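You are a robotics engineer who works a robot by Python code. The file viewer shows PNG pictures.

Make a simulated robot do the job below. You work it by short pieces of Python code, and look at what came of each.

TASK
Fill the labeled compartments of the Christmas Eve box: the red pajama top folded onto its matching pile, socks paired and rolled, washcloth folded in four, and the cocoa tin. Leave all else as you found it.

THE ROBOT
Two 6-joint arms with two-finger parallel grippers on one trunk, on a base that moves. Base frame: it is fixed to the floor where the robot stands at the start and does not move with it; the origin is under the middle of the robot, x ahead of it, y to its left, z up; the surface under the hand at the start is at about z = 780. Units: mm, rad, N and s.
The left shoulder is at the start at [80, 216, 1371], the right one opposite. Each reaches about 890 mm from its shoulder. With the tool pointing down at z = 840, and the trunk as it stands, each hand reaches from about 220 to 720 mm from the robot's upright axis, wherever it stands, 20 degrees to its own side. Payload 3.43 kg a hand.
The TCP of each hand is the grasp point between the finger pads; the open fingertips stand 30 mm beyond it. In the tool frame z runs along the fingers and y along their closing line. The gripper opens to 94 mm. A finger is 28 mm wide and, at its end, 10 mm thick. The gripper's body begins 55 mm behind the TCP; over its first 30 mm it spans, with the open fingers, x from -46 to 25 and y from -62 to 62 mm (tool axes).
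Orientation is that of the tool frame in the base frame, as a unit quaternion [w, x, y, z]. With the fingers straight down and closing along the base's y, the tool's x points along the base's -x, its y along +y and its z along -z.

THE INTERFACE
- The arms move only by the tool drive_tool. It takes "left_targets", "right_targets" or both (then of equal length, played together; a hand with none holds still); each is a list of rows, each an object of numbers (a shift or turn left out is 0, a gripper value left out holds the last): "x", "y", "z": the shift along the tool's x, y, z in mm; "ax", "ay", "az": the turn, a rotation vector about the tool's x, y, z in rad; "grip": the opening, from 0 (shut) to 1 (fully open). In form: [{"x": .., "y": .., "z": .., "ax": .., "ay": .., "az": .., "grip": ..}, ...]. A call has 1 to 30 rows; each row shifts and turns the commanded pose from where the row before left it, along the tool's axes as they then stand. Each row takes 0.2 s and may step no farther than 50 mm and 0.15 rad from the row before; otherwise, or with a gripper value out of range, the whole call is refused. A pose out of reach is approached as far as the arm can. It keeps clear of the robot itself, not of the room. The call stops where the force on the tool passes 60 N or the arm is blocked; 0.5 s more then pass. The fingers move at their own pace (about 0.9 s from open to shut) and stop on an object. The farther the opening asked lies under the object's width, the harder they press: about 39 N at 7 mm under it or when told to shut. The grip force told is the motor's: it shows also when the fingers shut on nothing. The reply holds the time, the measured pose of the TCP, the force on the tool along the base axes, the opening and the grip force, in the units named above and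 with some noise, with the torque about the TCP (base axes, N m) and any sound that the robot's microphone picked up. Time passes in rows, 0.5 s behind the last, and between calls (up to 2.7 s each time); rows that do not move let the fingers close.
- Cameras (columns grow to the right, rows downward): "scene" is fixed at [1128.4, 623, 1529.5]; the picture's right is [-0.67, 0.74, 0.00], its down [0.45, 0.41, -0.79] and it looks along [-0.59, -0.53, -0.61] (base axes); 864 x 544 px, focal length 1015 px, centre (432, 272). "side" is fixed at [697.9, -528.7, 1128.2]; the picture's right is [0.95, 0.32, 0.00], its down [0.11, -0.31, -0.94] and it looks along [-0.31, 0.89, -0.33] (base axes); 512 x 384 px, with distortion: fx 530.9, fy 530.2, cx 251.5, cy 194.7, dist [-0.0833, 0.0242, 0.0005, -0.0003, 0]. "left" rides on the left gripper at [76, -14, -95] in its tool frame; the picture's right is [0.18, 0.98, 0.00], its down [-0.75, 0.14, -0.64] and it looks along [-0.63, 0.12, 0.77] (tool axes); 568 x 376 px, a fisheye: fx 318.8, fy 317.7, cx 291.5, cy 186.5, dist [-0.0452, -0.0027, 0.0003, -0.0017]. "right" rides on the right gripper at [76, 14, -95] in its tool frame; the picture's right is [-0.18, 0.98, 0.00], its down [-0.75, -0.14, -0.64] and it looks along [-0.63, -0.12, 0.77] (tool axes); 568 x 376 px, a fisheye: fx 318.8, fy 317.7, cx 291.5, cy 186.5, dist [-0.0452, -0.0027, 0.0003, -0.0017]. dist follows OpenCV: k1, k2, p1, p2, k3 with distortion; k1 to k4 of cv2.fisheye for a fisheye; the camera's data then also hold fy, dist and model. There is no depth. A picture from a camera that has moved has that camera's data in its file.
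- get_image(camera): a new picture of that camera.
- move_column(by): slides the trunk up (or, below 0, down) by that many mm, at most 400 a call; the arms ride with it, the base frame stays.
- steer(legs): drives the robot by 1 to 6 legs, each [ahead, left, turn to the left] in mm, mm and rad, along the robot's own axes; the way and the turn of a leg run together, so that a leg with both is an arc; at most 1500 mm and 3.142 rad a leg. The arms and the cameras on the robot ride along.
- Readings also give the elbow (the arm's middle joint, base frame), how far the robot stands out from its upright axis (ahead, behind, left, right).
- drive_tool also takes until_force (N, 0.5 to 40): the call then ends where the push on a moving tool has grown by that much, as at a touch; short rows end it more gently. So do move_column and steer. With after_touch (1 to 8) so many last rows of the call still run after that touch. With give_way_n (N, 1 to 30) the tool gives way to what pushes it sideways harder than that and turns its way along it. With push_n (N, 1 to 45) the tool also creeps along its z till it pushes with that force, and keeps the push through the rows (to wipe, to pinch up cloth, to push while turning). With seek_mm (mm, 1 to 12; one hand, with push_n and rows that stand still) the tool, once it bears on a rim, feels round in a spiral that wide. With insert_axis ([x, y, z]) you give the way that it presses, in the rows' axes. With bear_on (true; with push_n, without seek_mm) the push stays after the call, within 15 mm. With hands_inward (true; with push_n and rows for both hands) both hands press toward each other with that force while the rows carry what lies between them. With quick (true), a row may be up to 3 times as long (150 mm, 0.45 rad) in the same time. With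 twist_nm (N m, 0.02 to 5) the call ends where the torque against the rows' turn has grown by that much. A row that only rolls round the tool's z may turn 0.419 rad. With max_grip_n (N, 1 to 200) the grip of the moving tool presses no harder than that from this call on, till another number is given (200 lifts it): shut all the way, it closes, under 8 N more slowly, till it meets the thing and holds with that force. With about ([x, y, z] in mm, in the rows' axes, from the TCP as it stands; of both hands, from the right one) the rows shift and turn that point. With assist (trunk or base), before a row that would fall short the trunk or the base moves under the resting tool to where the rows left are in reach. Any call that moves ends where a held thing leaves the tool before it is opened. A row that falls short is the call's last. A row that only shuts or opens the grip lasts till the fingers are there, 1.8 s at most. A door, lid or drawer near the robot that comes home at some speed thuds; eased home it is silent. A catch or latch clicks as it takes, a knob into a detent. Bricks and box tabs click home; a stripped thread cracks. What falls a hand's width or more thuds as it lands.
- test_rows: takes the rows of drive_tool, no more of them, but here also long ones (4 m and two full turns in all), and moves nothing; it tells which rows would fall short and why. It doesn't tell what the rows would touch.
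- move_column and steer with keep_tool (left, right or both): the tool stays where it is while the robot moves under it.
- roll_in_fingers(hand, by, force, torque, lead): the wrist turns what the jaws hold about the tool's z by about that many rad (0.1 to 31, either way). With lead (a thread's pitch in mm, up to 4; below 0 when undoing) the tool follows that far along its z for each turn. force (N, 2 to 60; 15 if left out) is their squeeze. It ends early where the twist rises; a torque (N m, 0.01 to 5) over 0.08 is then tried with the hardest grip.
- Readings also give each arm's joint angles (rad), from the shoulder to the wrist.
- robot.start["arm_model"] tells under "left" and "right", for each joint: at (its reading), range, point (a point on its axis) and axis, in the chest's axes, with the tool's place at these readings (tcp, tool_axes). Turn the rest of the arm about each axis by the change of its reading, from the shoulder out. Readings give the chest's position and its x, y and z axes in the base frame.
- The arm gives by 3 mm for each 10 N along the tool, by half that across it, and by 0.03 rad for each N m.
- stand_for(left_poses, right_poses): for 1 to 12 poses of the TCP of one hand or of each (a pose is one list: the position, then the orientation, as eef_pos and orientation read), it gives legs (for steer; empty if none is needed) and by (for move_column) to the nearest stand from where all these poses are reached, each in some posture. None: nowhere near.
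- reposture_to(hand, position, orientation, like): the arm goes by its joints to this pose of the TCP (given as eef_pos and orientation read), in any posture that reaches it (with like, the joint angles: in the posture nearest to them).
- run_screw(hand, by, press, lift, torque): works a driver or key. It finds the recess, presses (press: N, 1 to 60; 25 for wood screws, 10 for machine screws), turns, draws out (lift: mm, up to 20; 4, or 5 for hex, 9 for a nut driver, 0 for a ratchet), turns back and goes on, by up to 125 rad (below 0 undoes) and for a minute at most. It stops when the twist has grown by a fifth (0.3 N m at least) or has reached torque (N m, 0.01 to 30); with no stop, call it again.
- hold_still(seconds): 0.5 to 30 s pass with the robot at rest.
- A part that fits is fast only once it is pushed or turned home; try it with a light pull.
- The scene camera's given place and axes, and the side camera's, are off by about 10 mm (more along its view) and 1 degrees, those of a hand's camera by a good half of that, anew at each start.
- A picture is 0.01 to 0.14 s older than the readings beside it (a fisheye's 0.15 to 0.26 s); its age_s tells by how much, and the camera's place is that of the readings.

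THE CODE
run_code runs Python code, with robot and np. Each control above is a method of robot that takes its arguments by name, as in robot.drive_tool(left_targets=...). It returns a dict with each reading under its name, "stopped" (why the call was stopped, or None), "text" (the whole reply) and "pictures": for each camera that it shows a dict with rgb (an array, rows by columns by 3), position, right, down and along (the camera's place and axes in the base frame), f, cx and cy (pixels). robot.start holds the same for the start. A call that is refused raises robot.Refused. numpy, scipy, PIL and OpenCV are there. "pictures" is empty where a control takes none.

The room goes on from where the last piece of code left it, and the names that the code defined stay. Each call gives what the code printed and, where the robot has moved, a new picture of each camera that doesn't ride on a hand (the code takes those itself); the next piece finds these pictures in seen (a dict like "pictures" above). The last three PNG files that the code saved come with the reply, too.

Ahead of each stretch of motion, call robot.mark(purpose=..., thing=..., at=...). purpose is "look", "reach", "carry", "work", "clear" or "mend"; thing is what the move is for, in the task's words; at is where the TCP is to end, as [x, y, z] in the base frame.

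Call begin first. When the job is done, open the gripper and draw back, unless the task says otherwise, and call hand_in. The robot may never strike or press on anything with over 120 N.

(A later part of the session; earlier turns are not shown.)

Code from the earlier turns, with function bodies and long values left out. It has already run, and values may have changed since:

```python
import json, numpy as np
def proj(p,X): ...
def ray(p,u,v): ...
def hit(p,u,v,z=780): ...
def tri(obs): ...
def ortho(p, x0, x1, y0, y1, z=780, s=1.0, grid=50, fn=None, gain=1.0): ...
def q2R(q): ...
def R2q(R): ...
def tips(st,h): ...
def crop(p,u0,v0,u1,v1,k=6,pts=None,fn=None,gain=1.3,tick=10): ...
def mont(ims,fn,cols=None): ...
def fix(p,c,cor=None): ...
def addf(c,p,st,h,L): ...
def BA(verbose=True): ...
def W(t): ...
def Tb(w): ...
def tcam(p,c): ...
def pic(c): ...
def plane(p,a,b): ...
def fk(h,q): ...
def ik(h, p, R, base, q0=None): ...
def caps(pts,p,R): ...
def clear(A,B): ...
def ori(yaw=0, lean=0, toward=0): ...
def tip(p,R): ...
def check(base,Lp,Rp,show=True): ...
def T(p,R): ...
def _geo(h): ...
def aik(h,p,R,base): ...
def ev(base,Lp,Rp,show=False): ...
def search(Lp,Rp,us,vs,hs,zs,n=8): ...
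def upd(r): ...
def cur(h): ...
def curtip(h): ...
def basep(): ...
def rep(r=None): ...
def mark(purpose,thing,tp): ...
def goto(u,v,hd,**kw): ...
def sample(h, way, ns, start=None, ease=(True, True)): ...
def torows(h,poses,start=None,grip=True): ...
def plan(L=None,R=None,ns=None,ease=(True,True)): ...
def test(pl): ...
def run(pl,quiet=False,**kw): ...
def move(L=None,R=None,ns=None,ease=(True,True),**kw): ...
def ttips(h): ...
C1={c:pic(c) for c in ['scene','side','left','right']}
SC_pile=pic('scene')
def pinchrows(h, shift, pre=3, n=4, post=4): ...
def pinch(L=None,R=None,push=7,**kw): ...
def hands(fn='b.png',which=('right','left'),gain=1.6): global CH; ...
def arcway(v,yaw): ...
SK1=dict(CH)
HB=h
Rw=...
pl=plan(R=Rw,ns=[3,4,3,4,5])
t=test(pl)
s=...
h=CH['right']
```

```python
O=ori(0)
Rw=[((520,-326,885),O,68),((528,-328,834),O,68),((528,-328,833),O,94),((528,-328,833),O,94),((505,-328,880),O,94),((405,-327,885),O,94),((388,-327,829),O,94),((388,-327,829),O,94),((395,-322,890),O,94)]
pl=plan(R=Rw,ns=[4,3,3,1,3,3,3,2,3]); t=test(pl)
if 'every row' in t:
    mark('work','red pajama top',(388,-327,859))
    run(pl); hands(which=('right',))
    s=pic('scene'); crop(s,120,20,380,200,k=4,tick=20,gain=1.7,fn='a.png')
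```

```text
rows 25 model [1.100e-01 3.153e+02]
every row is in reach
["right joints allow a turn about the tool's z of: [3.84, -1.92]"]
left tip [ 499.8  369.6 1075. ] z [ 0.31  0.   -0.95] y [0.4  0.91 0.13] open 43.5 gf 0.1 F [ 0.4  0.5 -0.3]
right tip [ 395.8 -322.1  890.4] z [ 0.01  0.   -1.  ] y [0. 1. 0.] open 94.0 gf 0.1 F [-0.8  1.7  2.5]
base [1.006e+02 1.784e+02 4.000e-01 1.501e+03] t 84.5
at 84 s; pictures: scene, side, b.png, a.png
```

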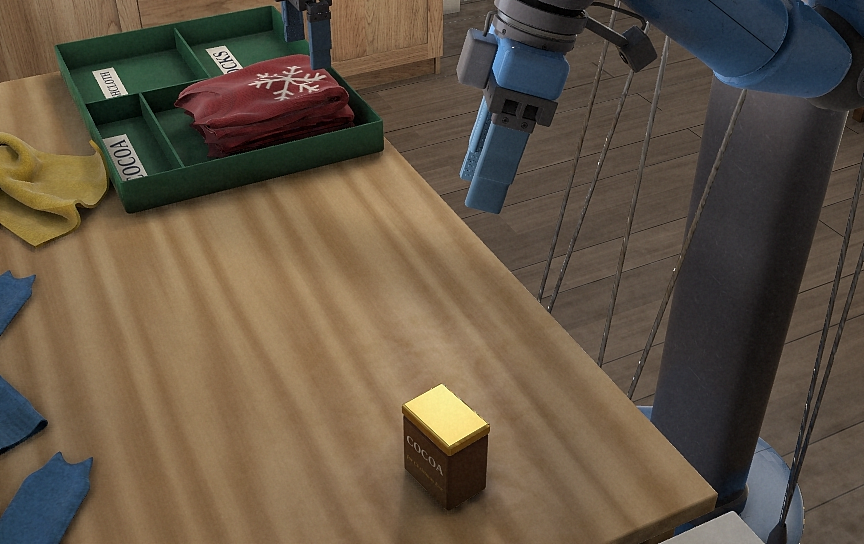

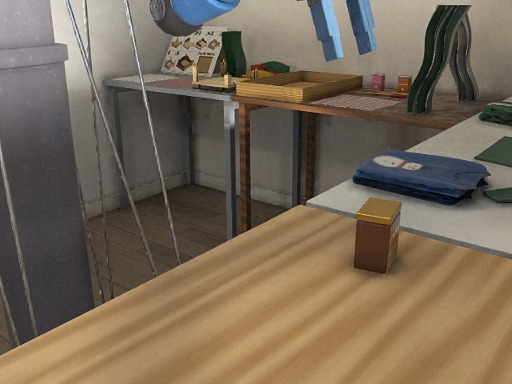

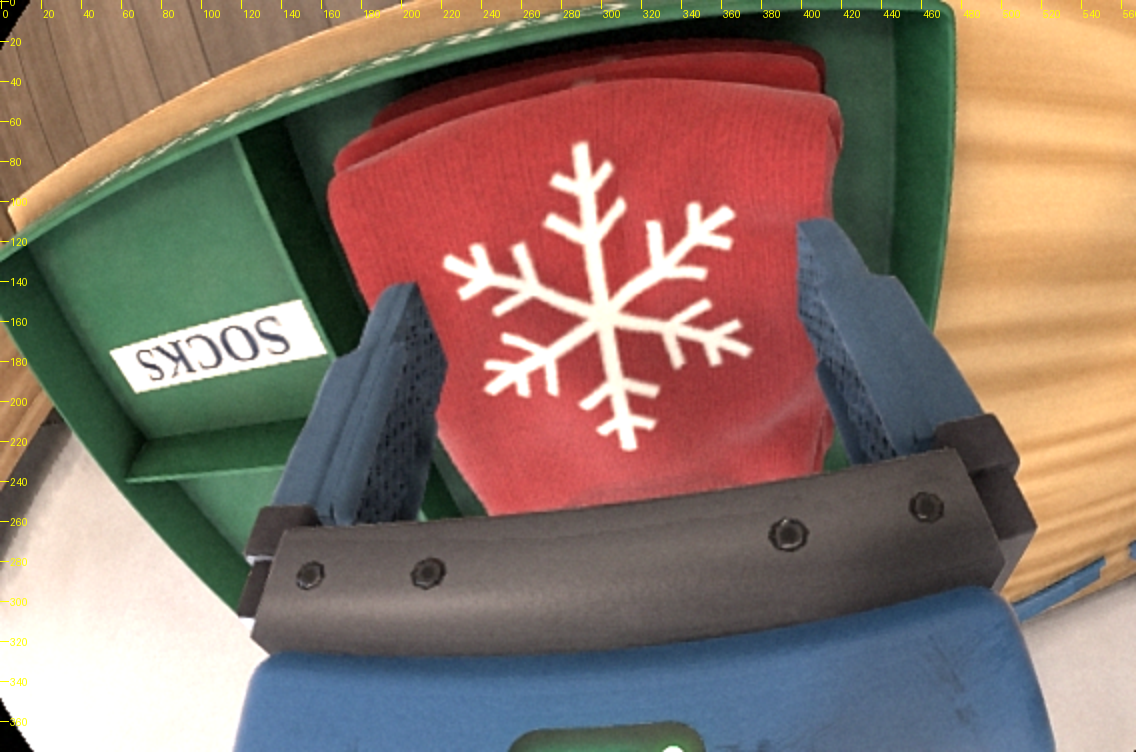

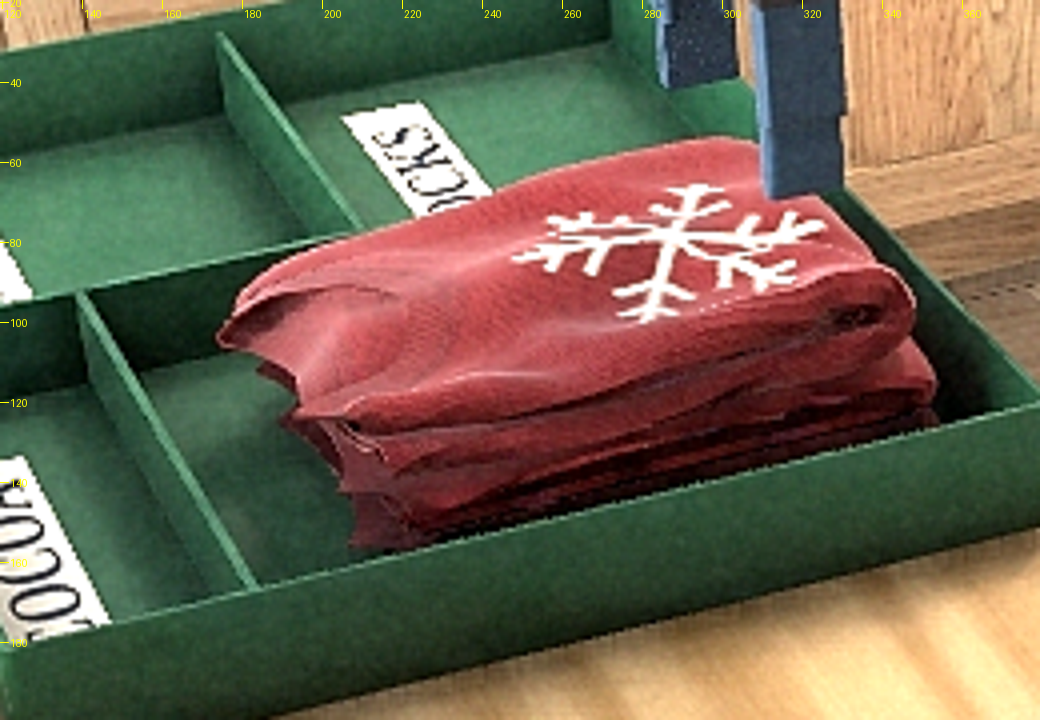

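```python
mont([ortho(SK1['right'],780,1000,-200,560,z=784,s=2,gain=1.5),ortho(C1['right'],780,1000,-200,560,z=784,s=2,gain=1.5),ortho(SC_pile,780,1000,-200,560,z=784,s=2,gain=1.5)],'a.png',1)
b=basep()
for zc in (1130,1170,1210):
    print(zc)
    ev((b[0],b[1],b[2],zc),[T((902,485,786),ori(18,17,14)),T((903,155,792),ori(18,28,-12))],[T((877,224,787),ori(-3,23,12)),T((877,-106,792),ori(-3,12,0))],True)
```

```text
1130
L m 0.12 D 671.50 yaw 0.10 q2 1.11 q4 0.60 q6 1.42 q7 -0.20 e[ 518.  433. 1003.] | R m 0.20 D 664.03 yaw 0.37 q2 1.05 q4 0.70 q6 1.36 q7 0.43 e[491.  87. 982.] | clear 142
L m 0.18 D 666.29 yaw -0.35 q2 1.06 q4 0.67 q6 1.25 q7 -0.66 e[494. 284. 985.] | R m 0.25 D 658.97 yaw -0.11 q2 1.05 q4 0.76 q6 1.60 q7 -0.05 e[513. -72. 982.] | clear 148
1170
L m 0.04 D 679.75 yaw 0.10 q2 1.13 q4 0.44 q6 1.27 q7 -0.21 e[ 520.  433. 1049.] | R m 0.11 D 672.82 yaw 0.37 q2 1.05 q4 0.58 q6 1.23 q7 0.44 e[ 491.   87. 1022.] | clear 142
L m 0.09 D 675.28 yaw -0.35 q2 1.06 q4 0.54 q6 1.12 q7 -0.67 e[ 495.  284. 1027.] | R m 0.17 D 666.71 yaw -0.11 q2 1.03 q4 0.67 q6 1.49 q7 -0.05 e[ 510.  -72. 1017.] | clear 148
1210
L m -0.06 D 690.23 yaw 0.10 q2 1.17 q4 0.23 q6 1.11 q7 -0.22 e[ 525.  433. 1103.] | R m 0.00 D 683.84 yaw 0.37 q2 1.14 q4 0.26 q6 1.01 q7 0.46 e[ 502.   91. 1093.] | clear 142
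L m -0.03 D 686.48 yaw -0.35 q2 1.15 q4 0.23 q6 0.90 q7 -0.69 e[ 505.  280. 1097.] | R m 0.07 D 676.74 yaw -0.11 q2 1.05 q4 0.51 q6 1.35 q7 -0.06 e[ 513.  -72. 1062.] | clear 148
at 84 s; pictures: a.png
```

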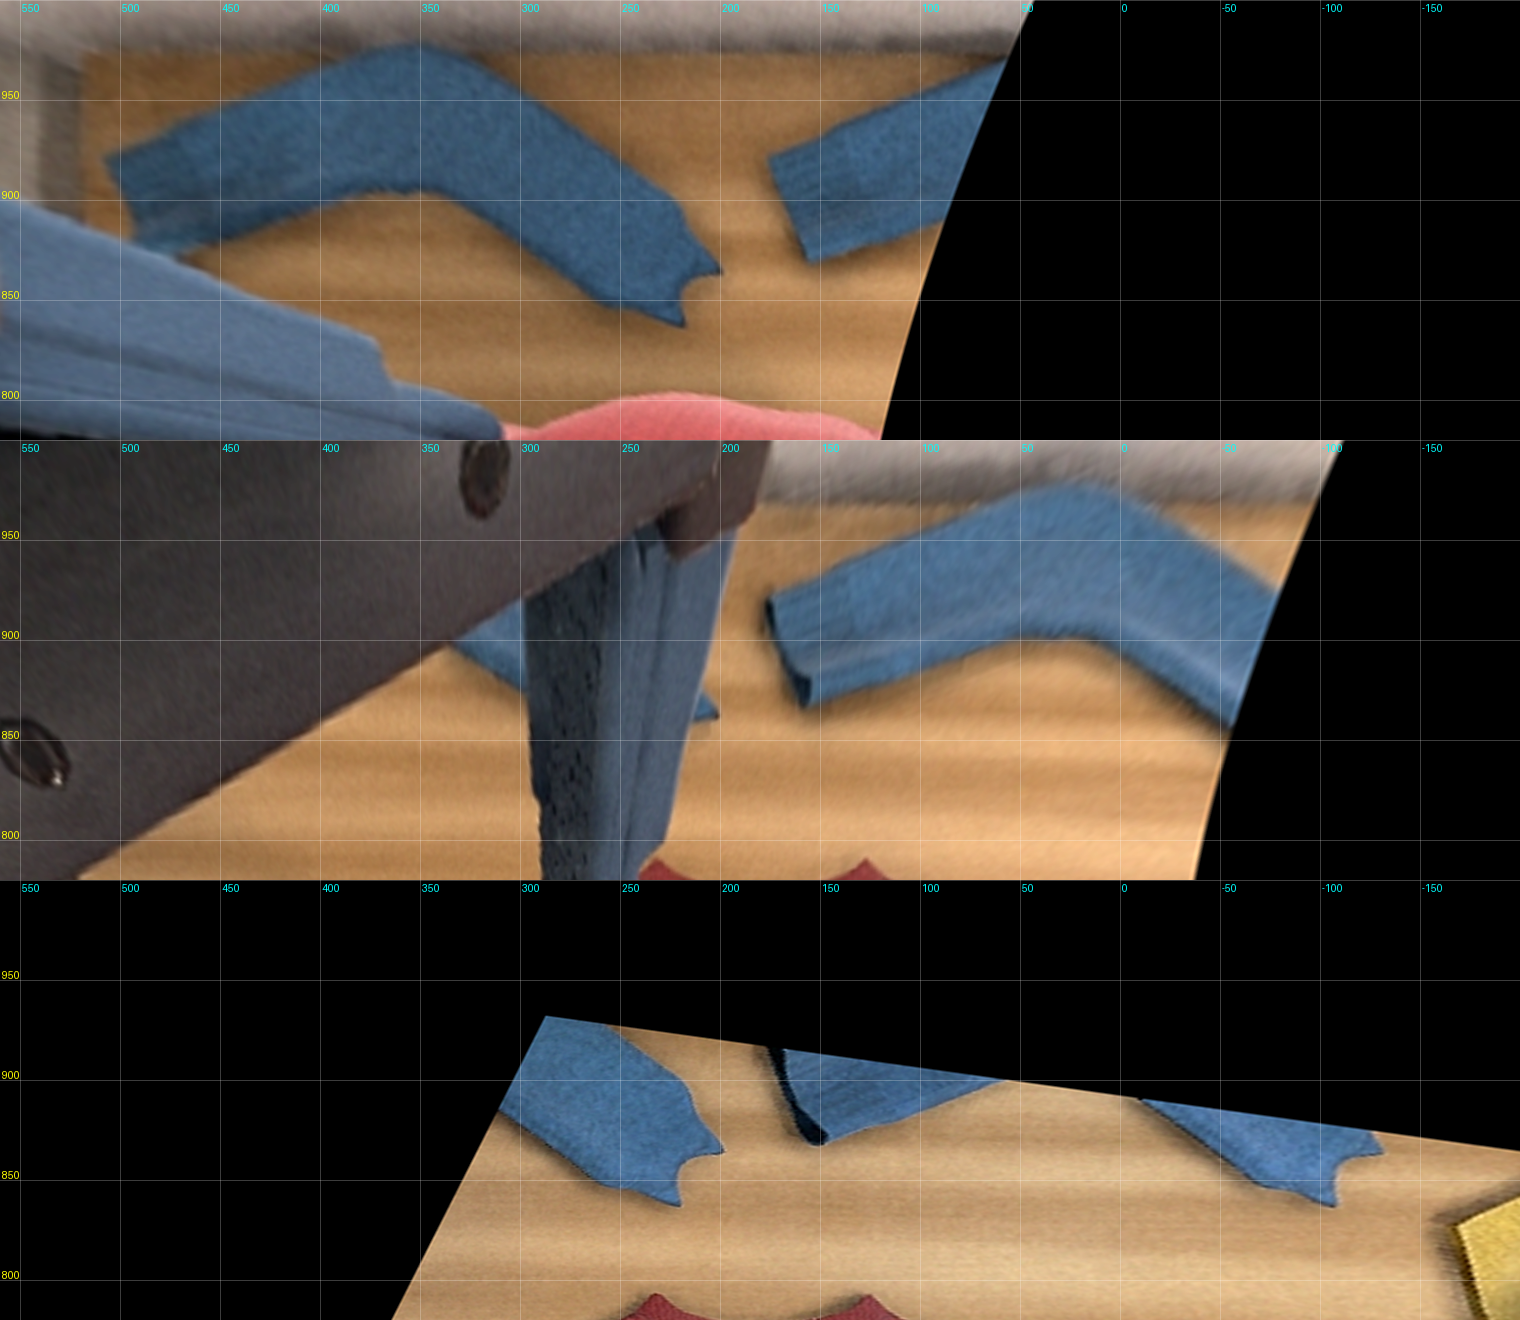

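```python
OBS={'table':((325,-660,740),(975,530,780)),'tin':((509,356,780),(572,432,863)),'box':((338,-665,780),(708,-188,828)),'pile':((355,-415,780),(595,-235,862)),'wall':((972,-2000,0),(1100,2000,3000)),'sidecam':((793,-297,1093),(873,-217,1173))}
def room(pl,base=None):
    b=basep() if base is None else base; b=(b[0],b[1],np.radians(b[2]),b[3]); out={}
    for h,ps_ in pl.items():
        for x in ps_:
            p,R=x[:2]; C=caps(aik(h,p,R,b)['pts'],p,R)[:-1]
            c=np.array([k[0] for k in C]); r=np.array([k[1] for k in C])
            for n,(lo,hi) in OBS.items():
                d=(np.linalg.norm(np.maximum(np.maximum(np.array(lo)-c,c-np.array(hi)),0),axis=1)-r).min()
                if d<60: out[h[0]+':'+n]=round(min(out.get(h[0]+':'+n,999),d))
    print('room',out)
b=basep(); dz=1160-b[3]
Lw=[((700,440,1130),ori(0,18,5),42),((895,485,822-dz),ori(18,19,14),42)]
Rw=[((560,-90,1040),ori(0,15,0),60),((872,224,822-dz),ori(-3,24,12),44)]
pl=plan(L=Lw,R=Rw,ns=[8,9]); t=test(pl); room(pl)
low={h:[(x[0]+[0,0,dz],x[1]) for x in p[-1:]] for h,p in pl.items()}; room(low,(b[0],b[1],b[2],1160))
if 'every row' in t:
    mark('reach','socks',(885,485,850))
    run(pl); SK2=dict(hands())
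    mont([ortho(SK2['left'],780,1000,-200,560,z=784,s=2,gain=1.5),ortho(SK2['right'],780,1000,-200,560,z=784,s=2,gain=1.5)],'a.png',1)
```

```text
rows 21 model [3.0000e-02 1.4028e+02]
every row is in reach
room {}
room {}
["left joints allow a turn about the tool's z of: [3.142, -2.793]", "right joints allow a turn about the tool's z of: [2.443, -3.316]"]
left tip [ 894.9  485.6 1161.8] z [ 0.31  0.08 -0.95] y [-0.31  0.95 -0.03] open 43.5 gf 0.0 F [-0.9  1.  -1. ]
right tip [ 870.8  225.4 1161.6] z [ 0.4   0.09 -0.91] y [0.03 0.99 0.1 ] open 44.0 gf 0.1 F [-1.1 -0.6  3. ]
base [1.006e+02 1.783e+02 4.000e-01 1.501e+03] t 89.1
at 89 s; pictures: scene, side, b.png, a.png
```

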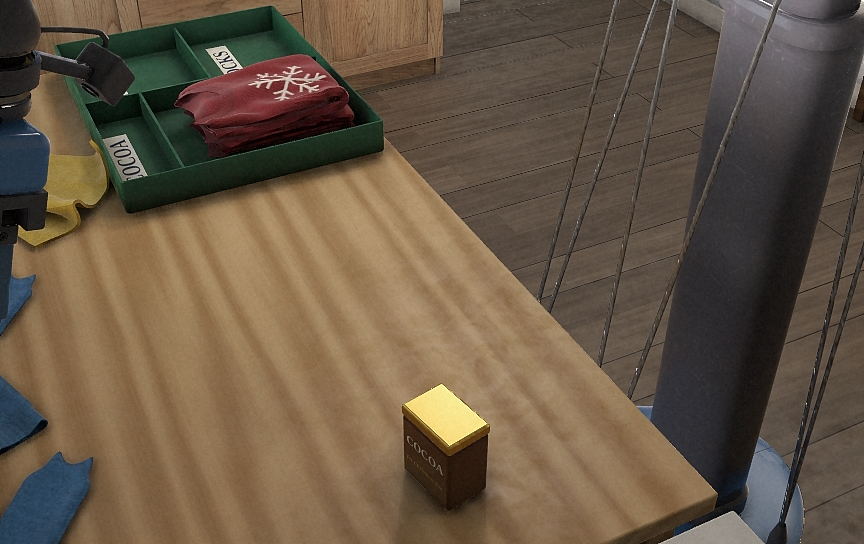

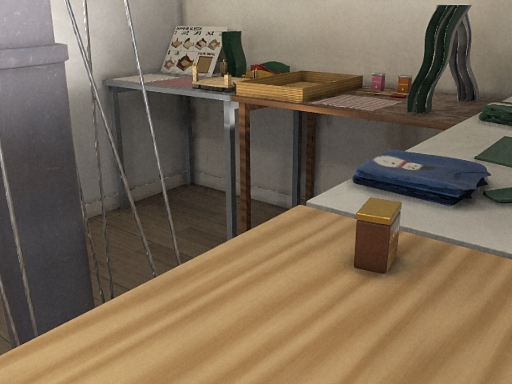

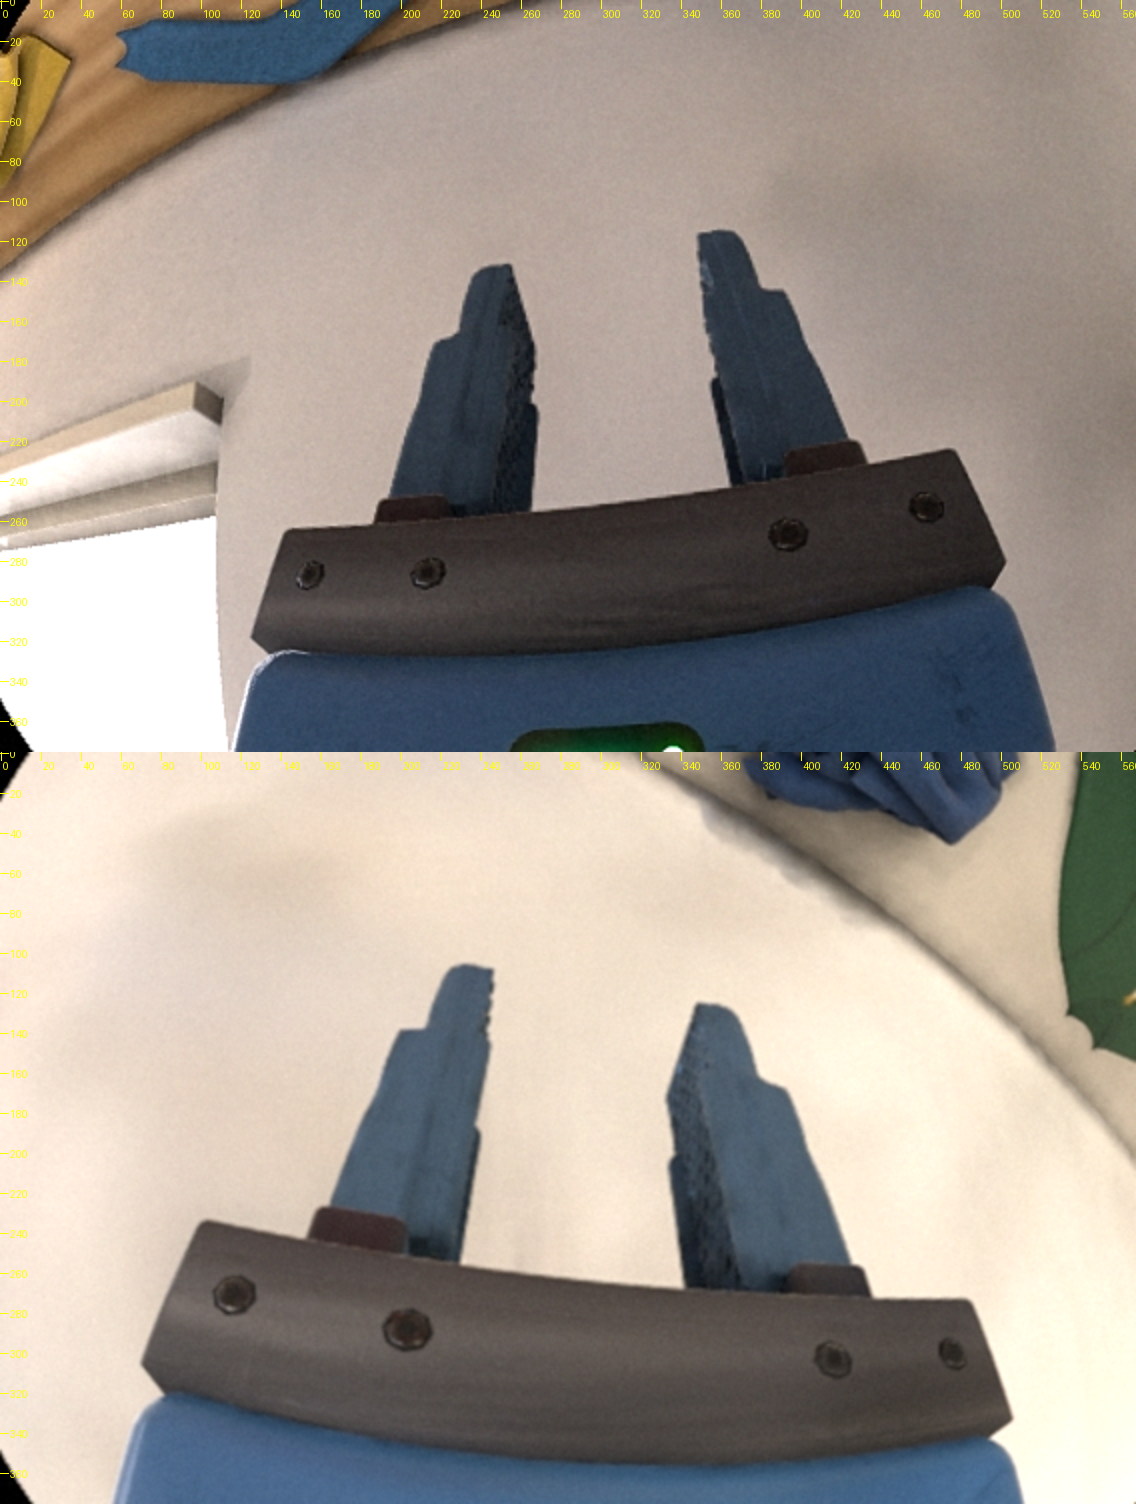

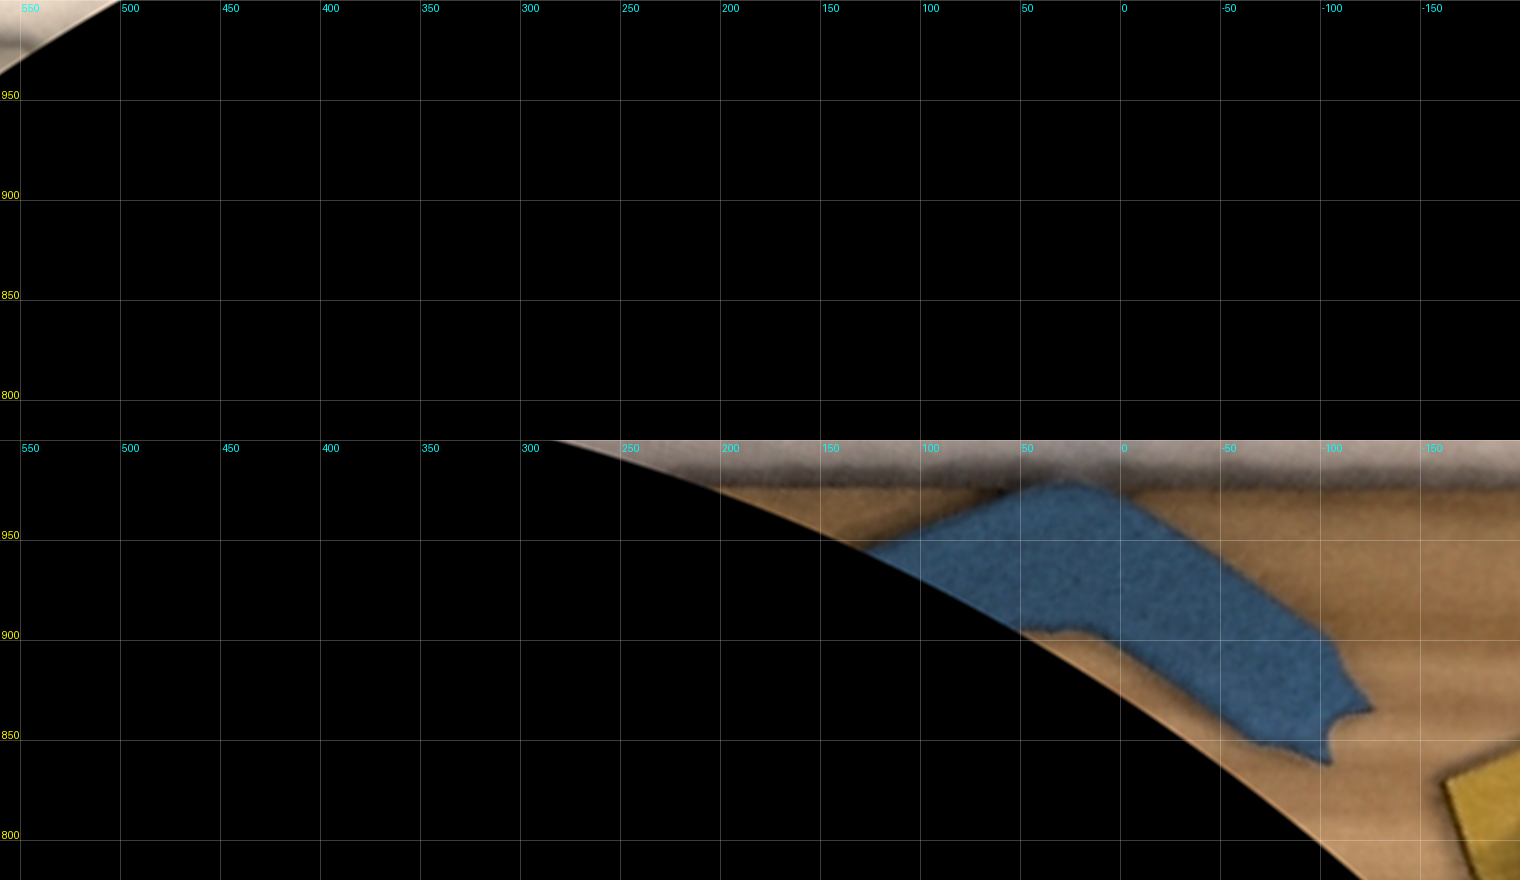

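```python
def hitu(p,a,b,u): D=ray(p,a,b); return p['position']+D*(u-p['position'][0])/D[0]
for a in [(97,91),(110,100),(111,112),(96,100),(107,131),(107,157)]: print(a,[hitu(SK2['right'],*a,u).round(0).tolist() for u in (930,950,980)])
for a in [(509,315),(568,238),(568,262)]: print(a,[hitu(HB,*a,u).round(0).tolist() for u in (930,950,980)])
r=upd(robot.move_column(by=-340)); rep(r); hands()
mont([ortho(CH['left'],780,1000,100,560,z=785,s=2.5,gain=1.5),ortho(CH['right'],780,1000,100,560,z=785,s=2.5,gain=1.5)],'a.png',1)
```

```text
(97, 91) [[930.0, -17.0, 941.0], [950.0, -43.0, 909.0], [980.0, -82.0, 860.0]]
(110, 100) [[930.0, 16.0, 976.0], [950.0, -6.0, 947.0], [980.0, -40.0, 903.0]]
(111, 112) [[930.0, 24.0, 999.0], [950.0, 2.0, 973.0], [980.0, -30.0, 933.0]]
(96, 100) [[930.0, -13.0, 961.0], [950.0, -38.0, 930.0], [980.0, -76.0, 884.0]]
(107, 131) [[930.0, 25.0, 1028.0], [950.0, 3.0, 1004.0], [980.0, -29.0, 969.0]]
(107, 157) [[930.0, 33.0, 1065.0], [950.0, 12.0, 1046.0], [980.0, -19.0, 1016.0]]
(509, 315) [[930.0, -675.0, 1103.0], [950.0, -707.0, 1097.0], [980.0, -755.0, 1088.0]]
(568, 238) [[930.0, -474.0, 1105.0], [950.0, -492.0, 1099.0], [980.0, -518.0, 1091.0]]
(568, 262) [[930.0, -497.0, 1124.0], [950.0, -517.0, 1119.0], [980.0, -545.0, 1113.0]]
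left tip [894.6 486.2 822.9] z [ 0.31  0.08 -0.95] y [-0.31  0.95 -0.03] open 43.5 gf 0.1 F [-0.3  0.8  0. ]
right tip [871.4 225.1 823.1] z [ 0.4   0.09 -0.91] y [0.03 0.99 0.1 ] open 44.0 gf 0.0 F [-0.3 -0.1  2. ]
base [1.0060e+02 1.7830e+02 4.0000e-01 1.1612e+03] t 93.6
at 94 s; pictures: scene, side, b.png, a.png
```

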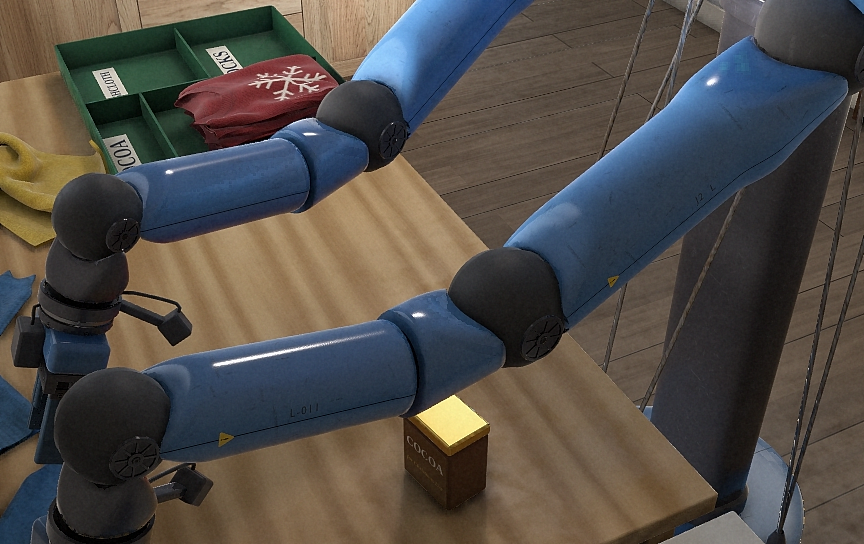

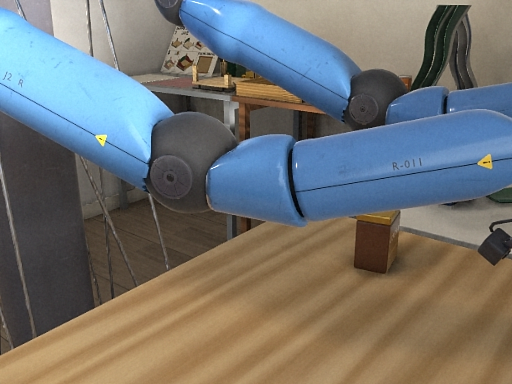

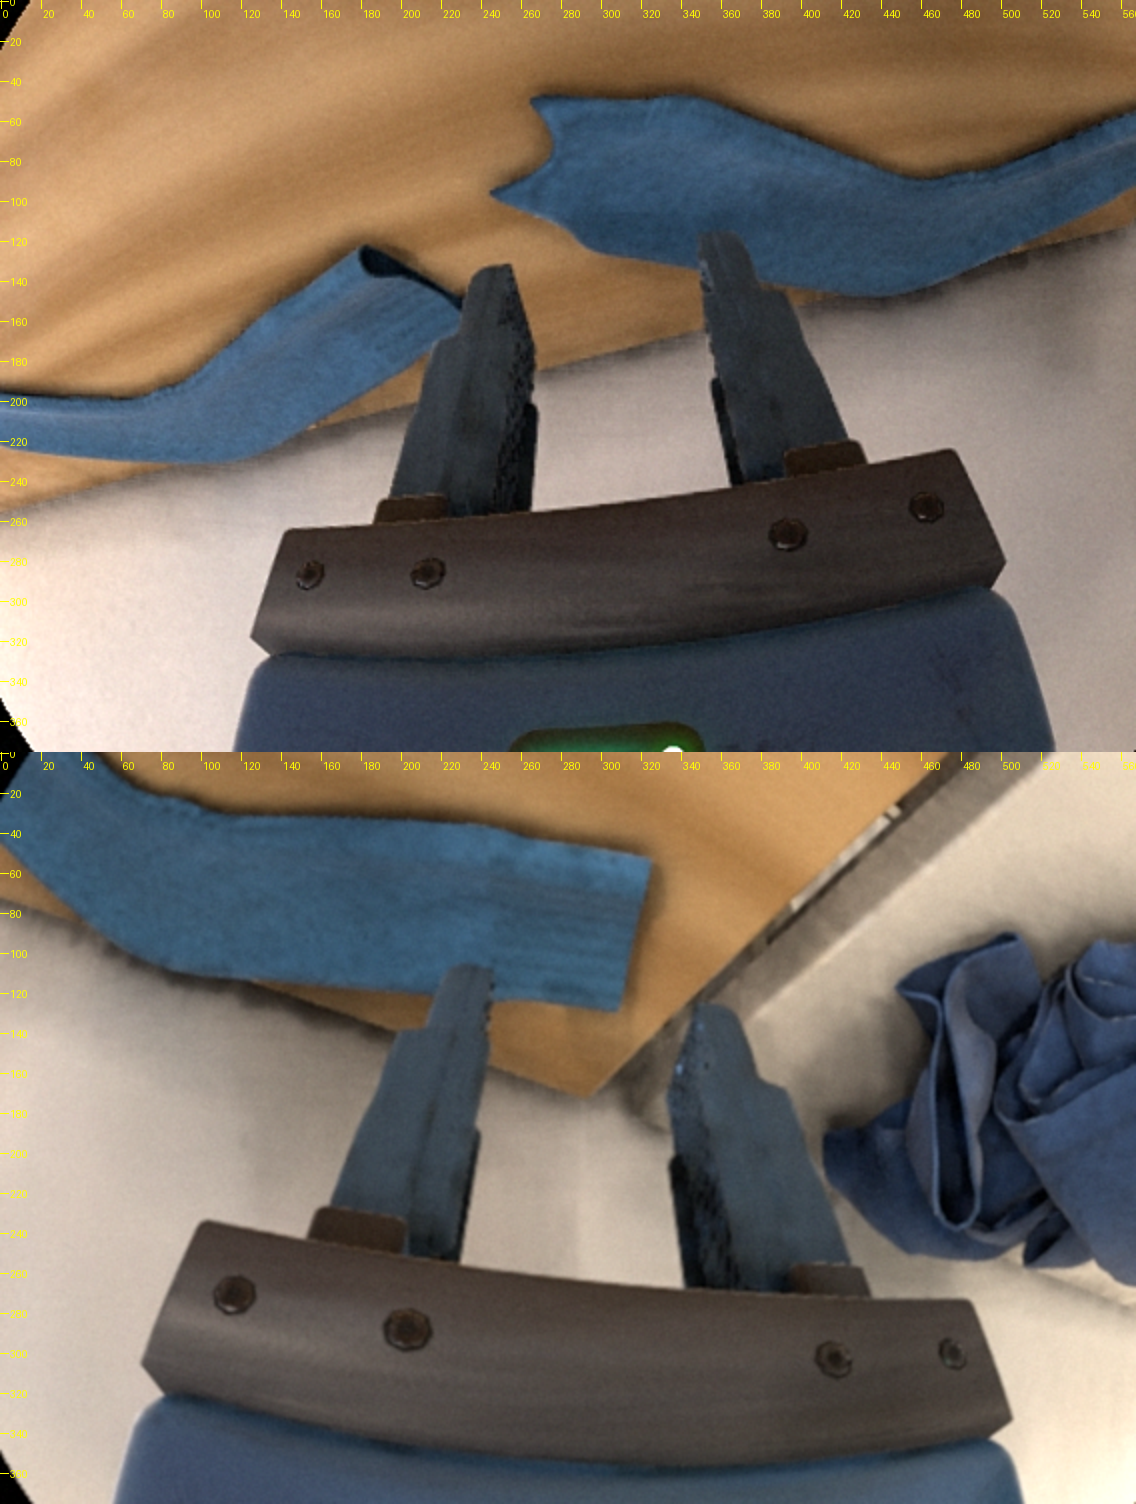

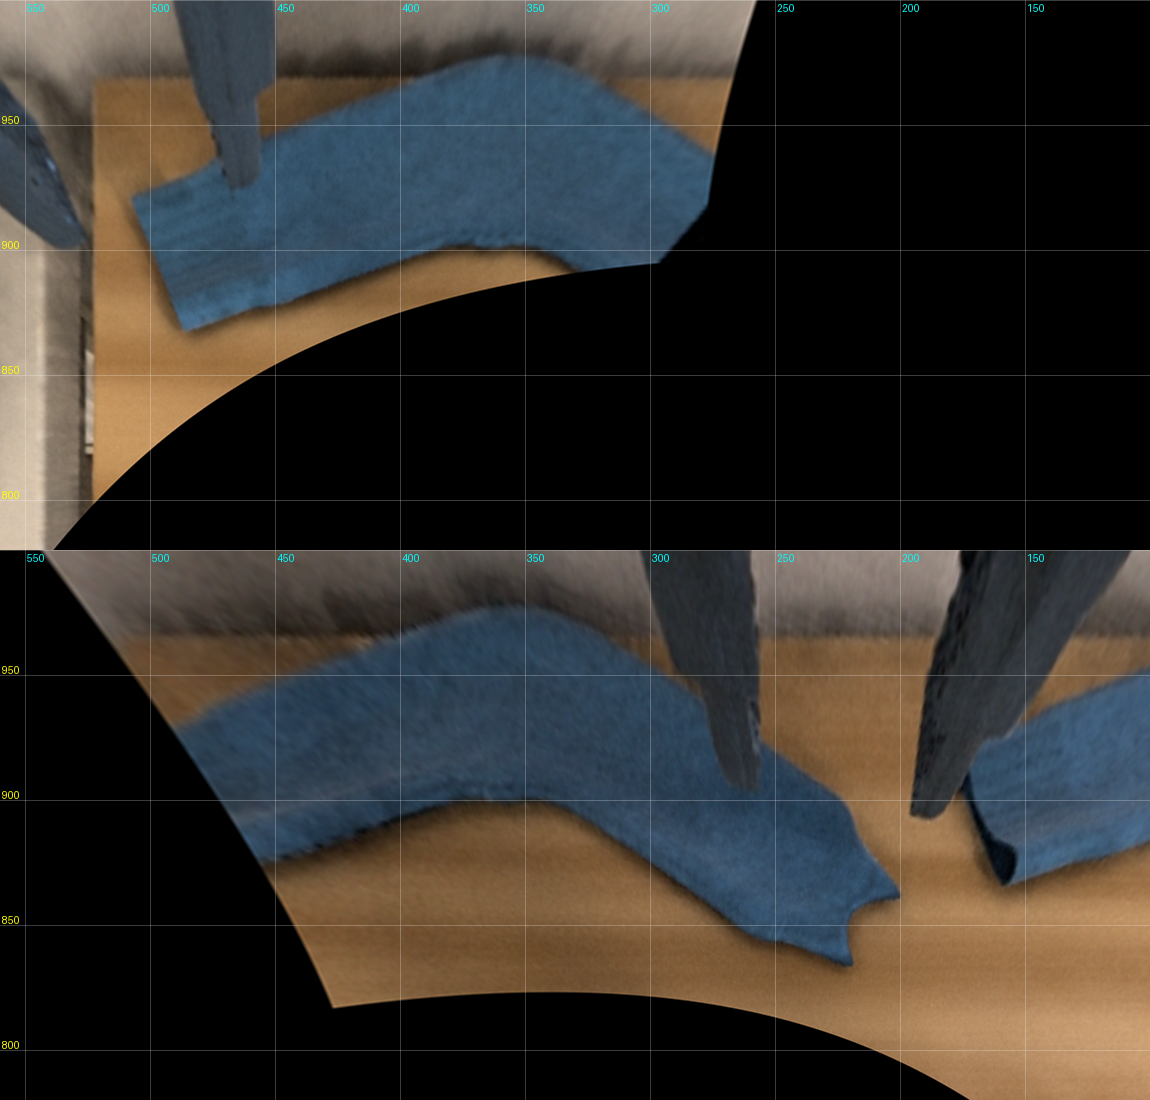

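```python
OBS['sill']=((935,-1200,890),(990,10,980))
Lw=[((902,483,787.5),ori(18,19,12),43)]; Rw=[((883,221,789),ori(-3,24,12),44)]
pl=plan(L=Lw,R=Rw,ns=[4]); t=test(pl); room(pl)
if 'every row' in t:
    mark('reach','socks',(893,481,816))
    run(pl)
    mark('work','socks',(897,467,815))
    pinch(L=(5,-15,0),R=(0,16,-1.5),pre=3,push=6); hands()
```

```text
rows 4 model [1.3000e-01 1.4122e+02]
every row is in reach
room {'l:wall': 55}
["left joints allow a turn about the tool's z of: [3.142, -2.793]", "right joints allow a turn about the tool's z of: [2.443, -3.316]"]
left tip [901.8 482.6 786.8] z [ 0.32  0.07 -0.95] y [-0.3   0.95 -0.03] open 43.5 gf 0.2 F [-0.8  1.4  0. ]
right tip [881.8 221.1 789.1] z [ 0.4   0.08 -0.91] y [0.04 0.99 0.1 ] open 44.0 gf 0.1 F [-1.8 -0.9  4.7]
base [1.0060e+02 1.7830e+02 4.0000e-01 1.1612e+03] t 94.9
["left joints allow a turn about the tool's z of: [3.142, -2.793]", "right joints allow a turn about the tool's z of: [2.443, -3.316]"]
left tip [909.  467.3 786.2] z [ 0.33  0.07 -0.94] y [-0.3   0.95 -0.04] open 3.3 gf 38.8 F [-0.4  1.3  7.4]
right tip [882.  236.9 787.4] z [ 0.4   0.08 -0.91] y [0.04 0.99 0.1 ] open 4.3 gf 8.0 F [-2.3 -0.7  4.6]
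base [1.0060e+02 1.7830e+02 4.0000e-01 1.1612e+03] t 97.7
at 98 s; pictures: scene, side, b.png
```

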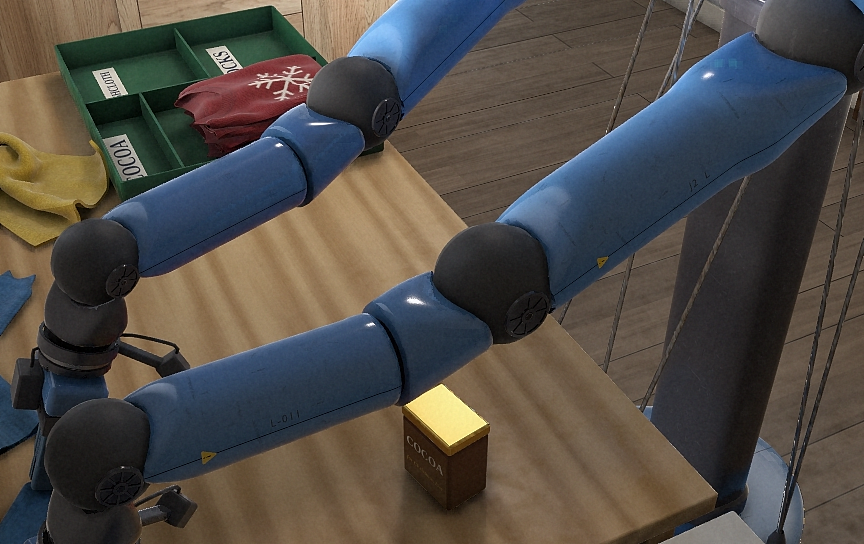

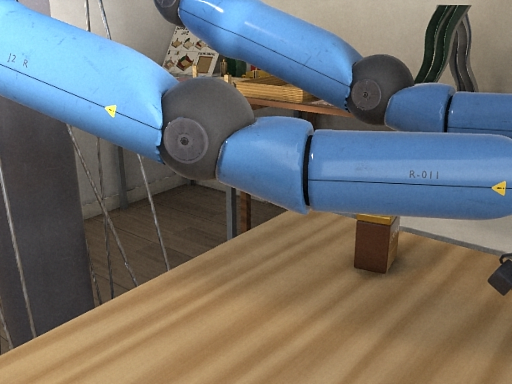

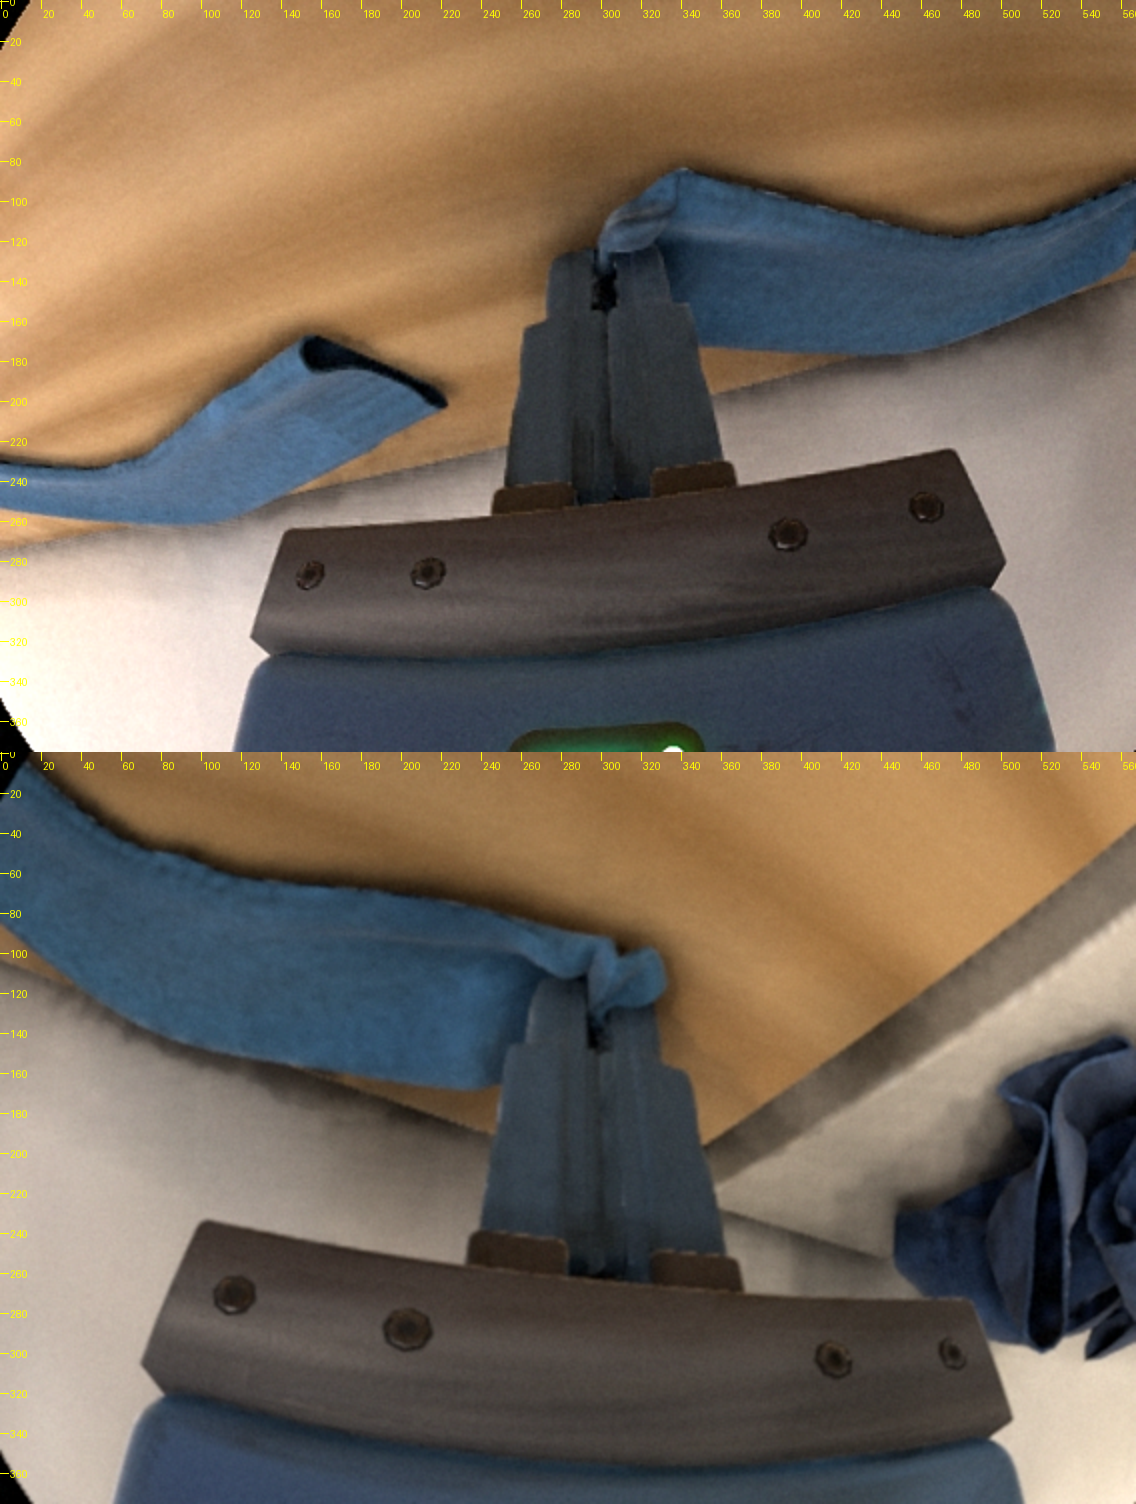

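```python
def sh(h,d,z): t=curtip(h); return (t[0]+d[0],t[1]+d[1],z)
D_=[((-20,0),800),((-100,-28),804),((-127,-140),804),((-125,-330),797),((-125,-330),790)]
Lw=[(sh('left',d,z),ori(18,l,a)) for (d,z),l,a in zip(D_,(16,4,4,6,6),(12,12,0,-10,-10))]
Rw=[(sh('right',d,z),ori(-3,l,a)) for (d,z),l,a in zip(D_,(21,6,4,4,4),(12,12,0,0,0))]
pl=plan(L=Lw,R=Rw,ns=[2,3,4,6,1]); t=test(pl); room(pl)
if 'every row' in t:
    mark('carry','socks',(784,137,820))
    run(pl); hands()
    ortho(pic('scene'),650,1000,-200,300,z=785,s=2.5,gain=1.5,fn='a.png')
```

```text
rows 16 model [-2.0000e-02  1.1037e+02]
every row is in reach
room {'l:wall': 52, 'l:tin': 28}
["left joints allow a turn about the tool's z of: [3.665, -2.269]", "right joints allow a turn about the tool's z of: [2.967, -2.967]"]
left tip [783.8 137.6 786.6] z [ 0.1  -0.02 -1.  ] y [-0.3   0.95 -0.05] open 3.3 gf 39.7 F [-1.2  1.7  2.9]
right tip [758.1 -93.6 787.1] z [ 0.07  0.   -1.  ] y [0.04 1.   0.01] open 4.2 gf 8.1 F [0.6 1.  1.4]
base [1.0070e+02 1.7840e+02 4.0000e-01 1.1612e+03] t 101.4
at 101 s; pictures: scene, side, b.png, a.png
```

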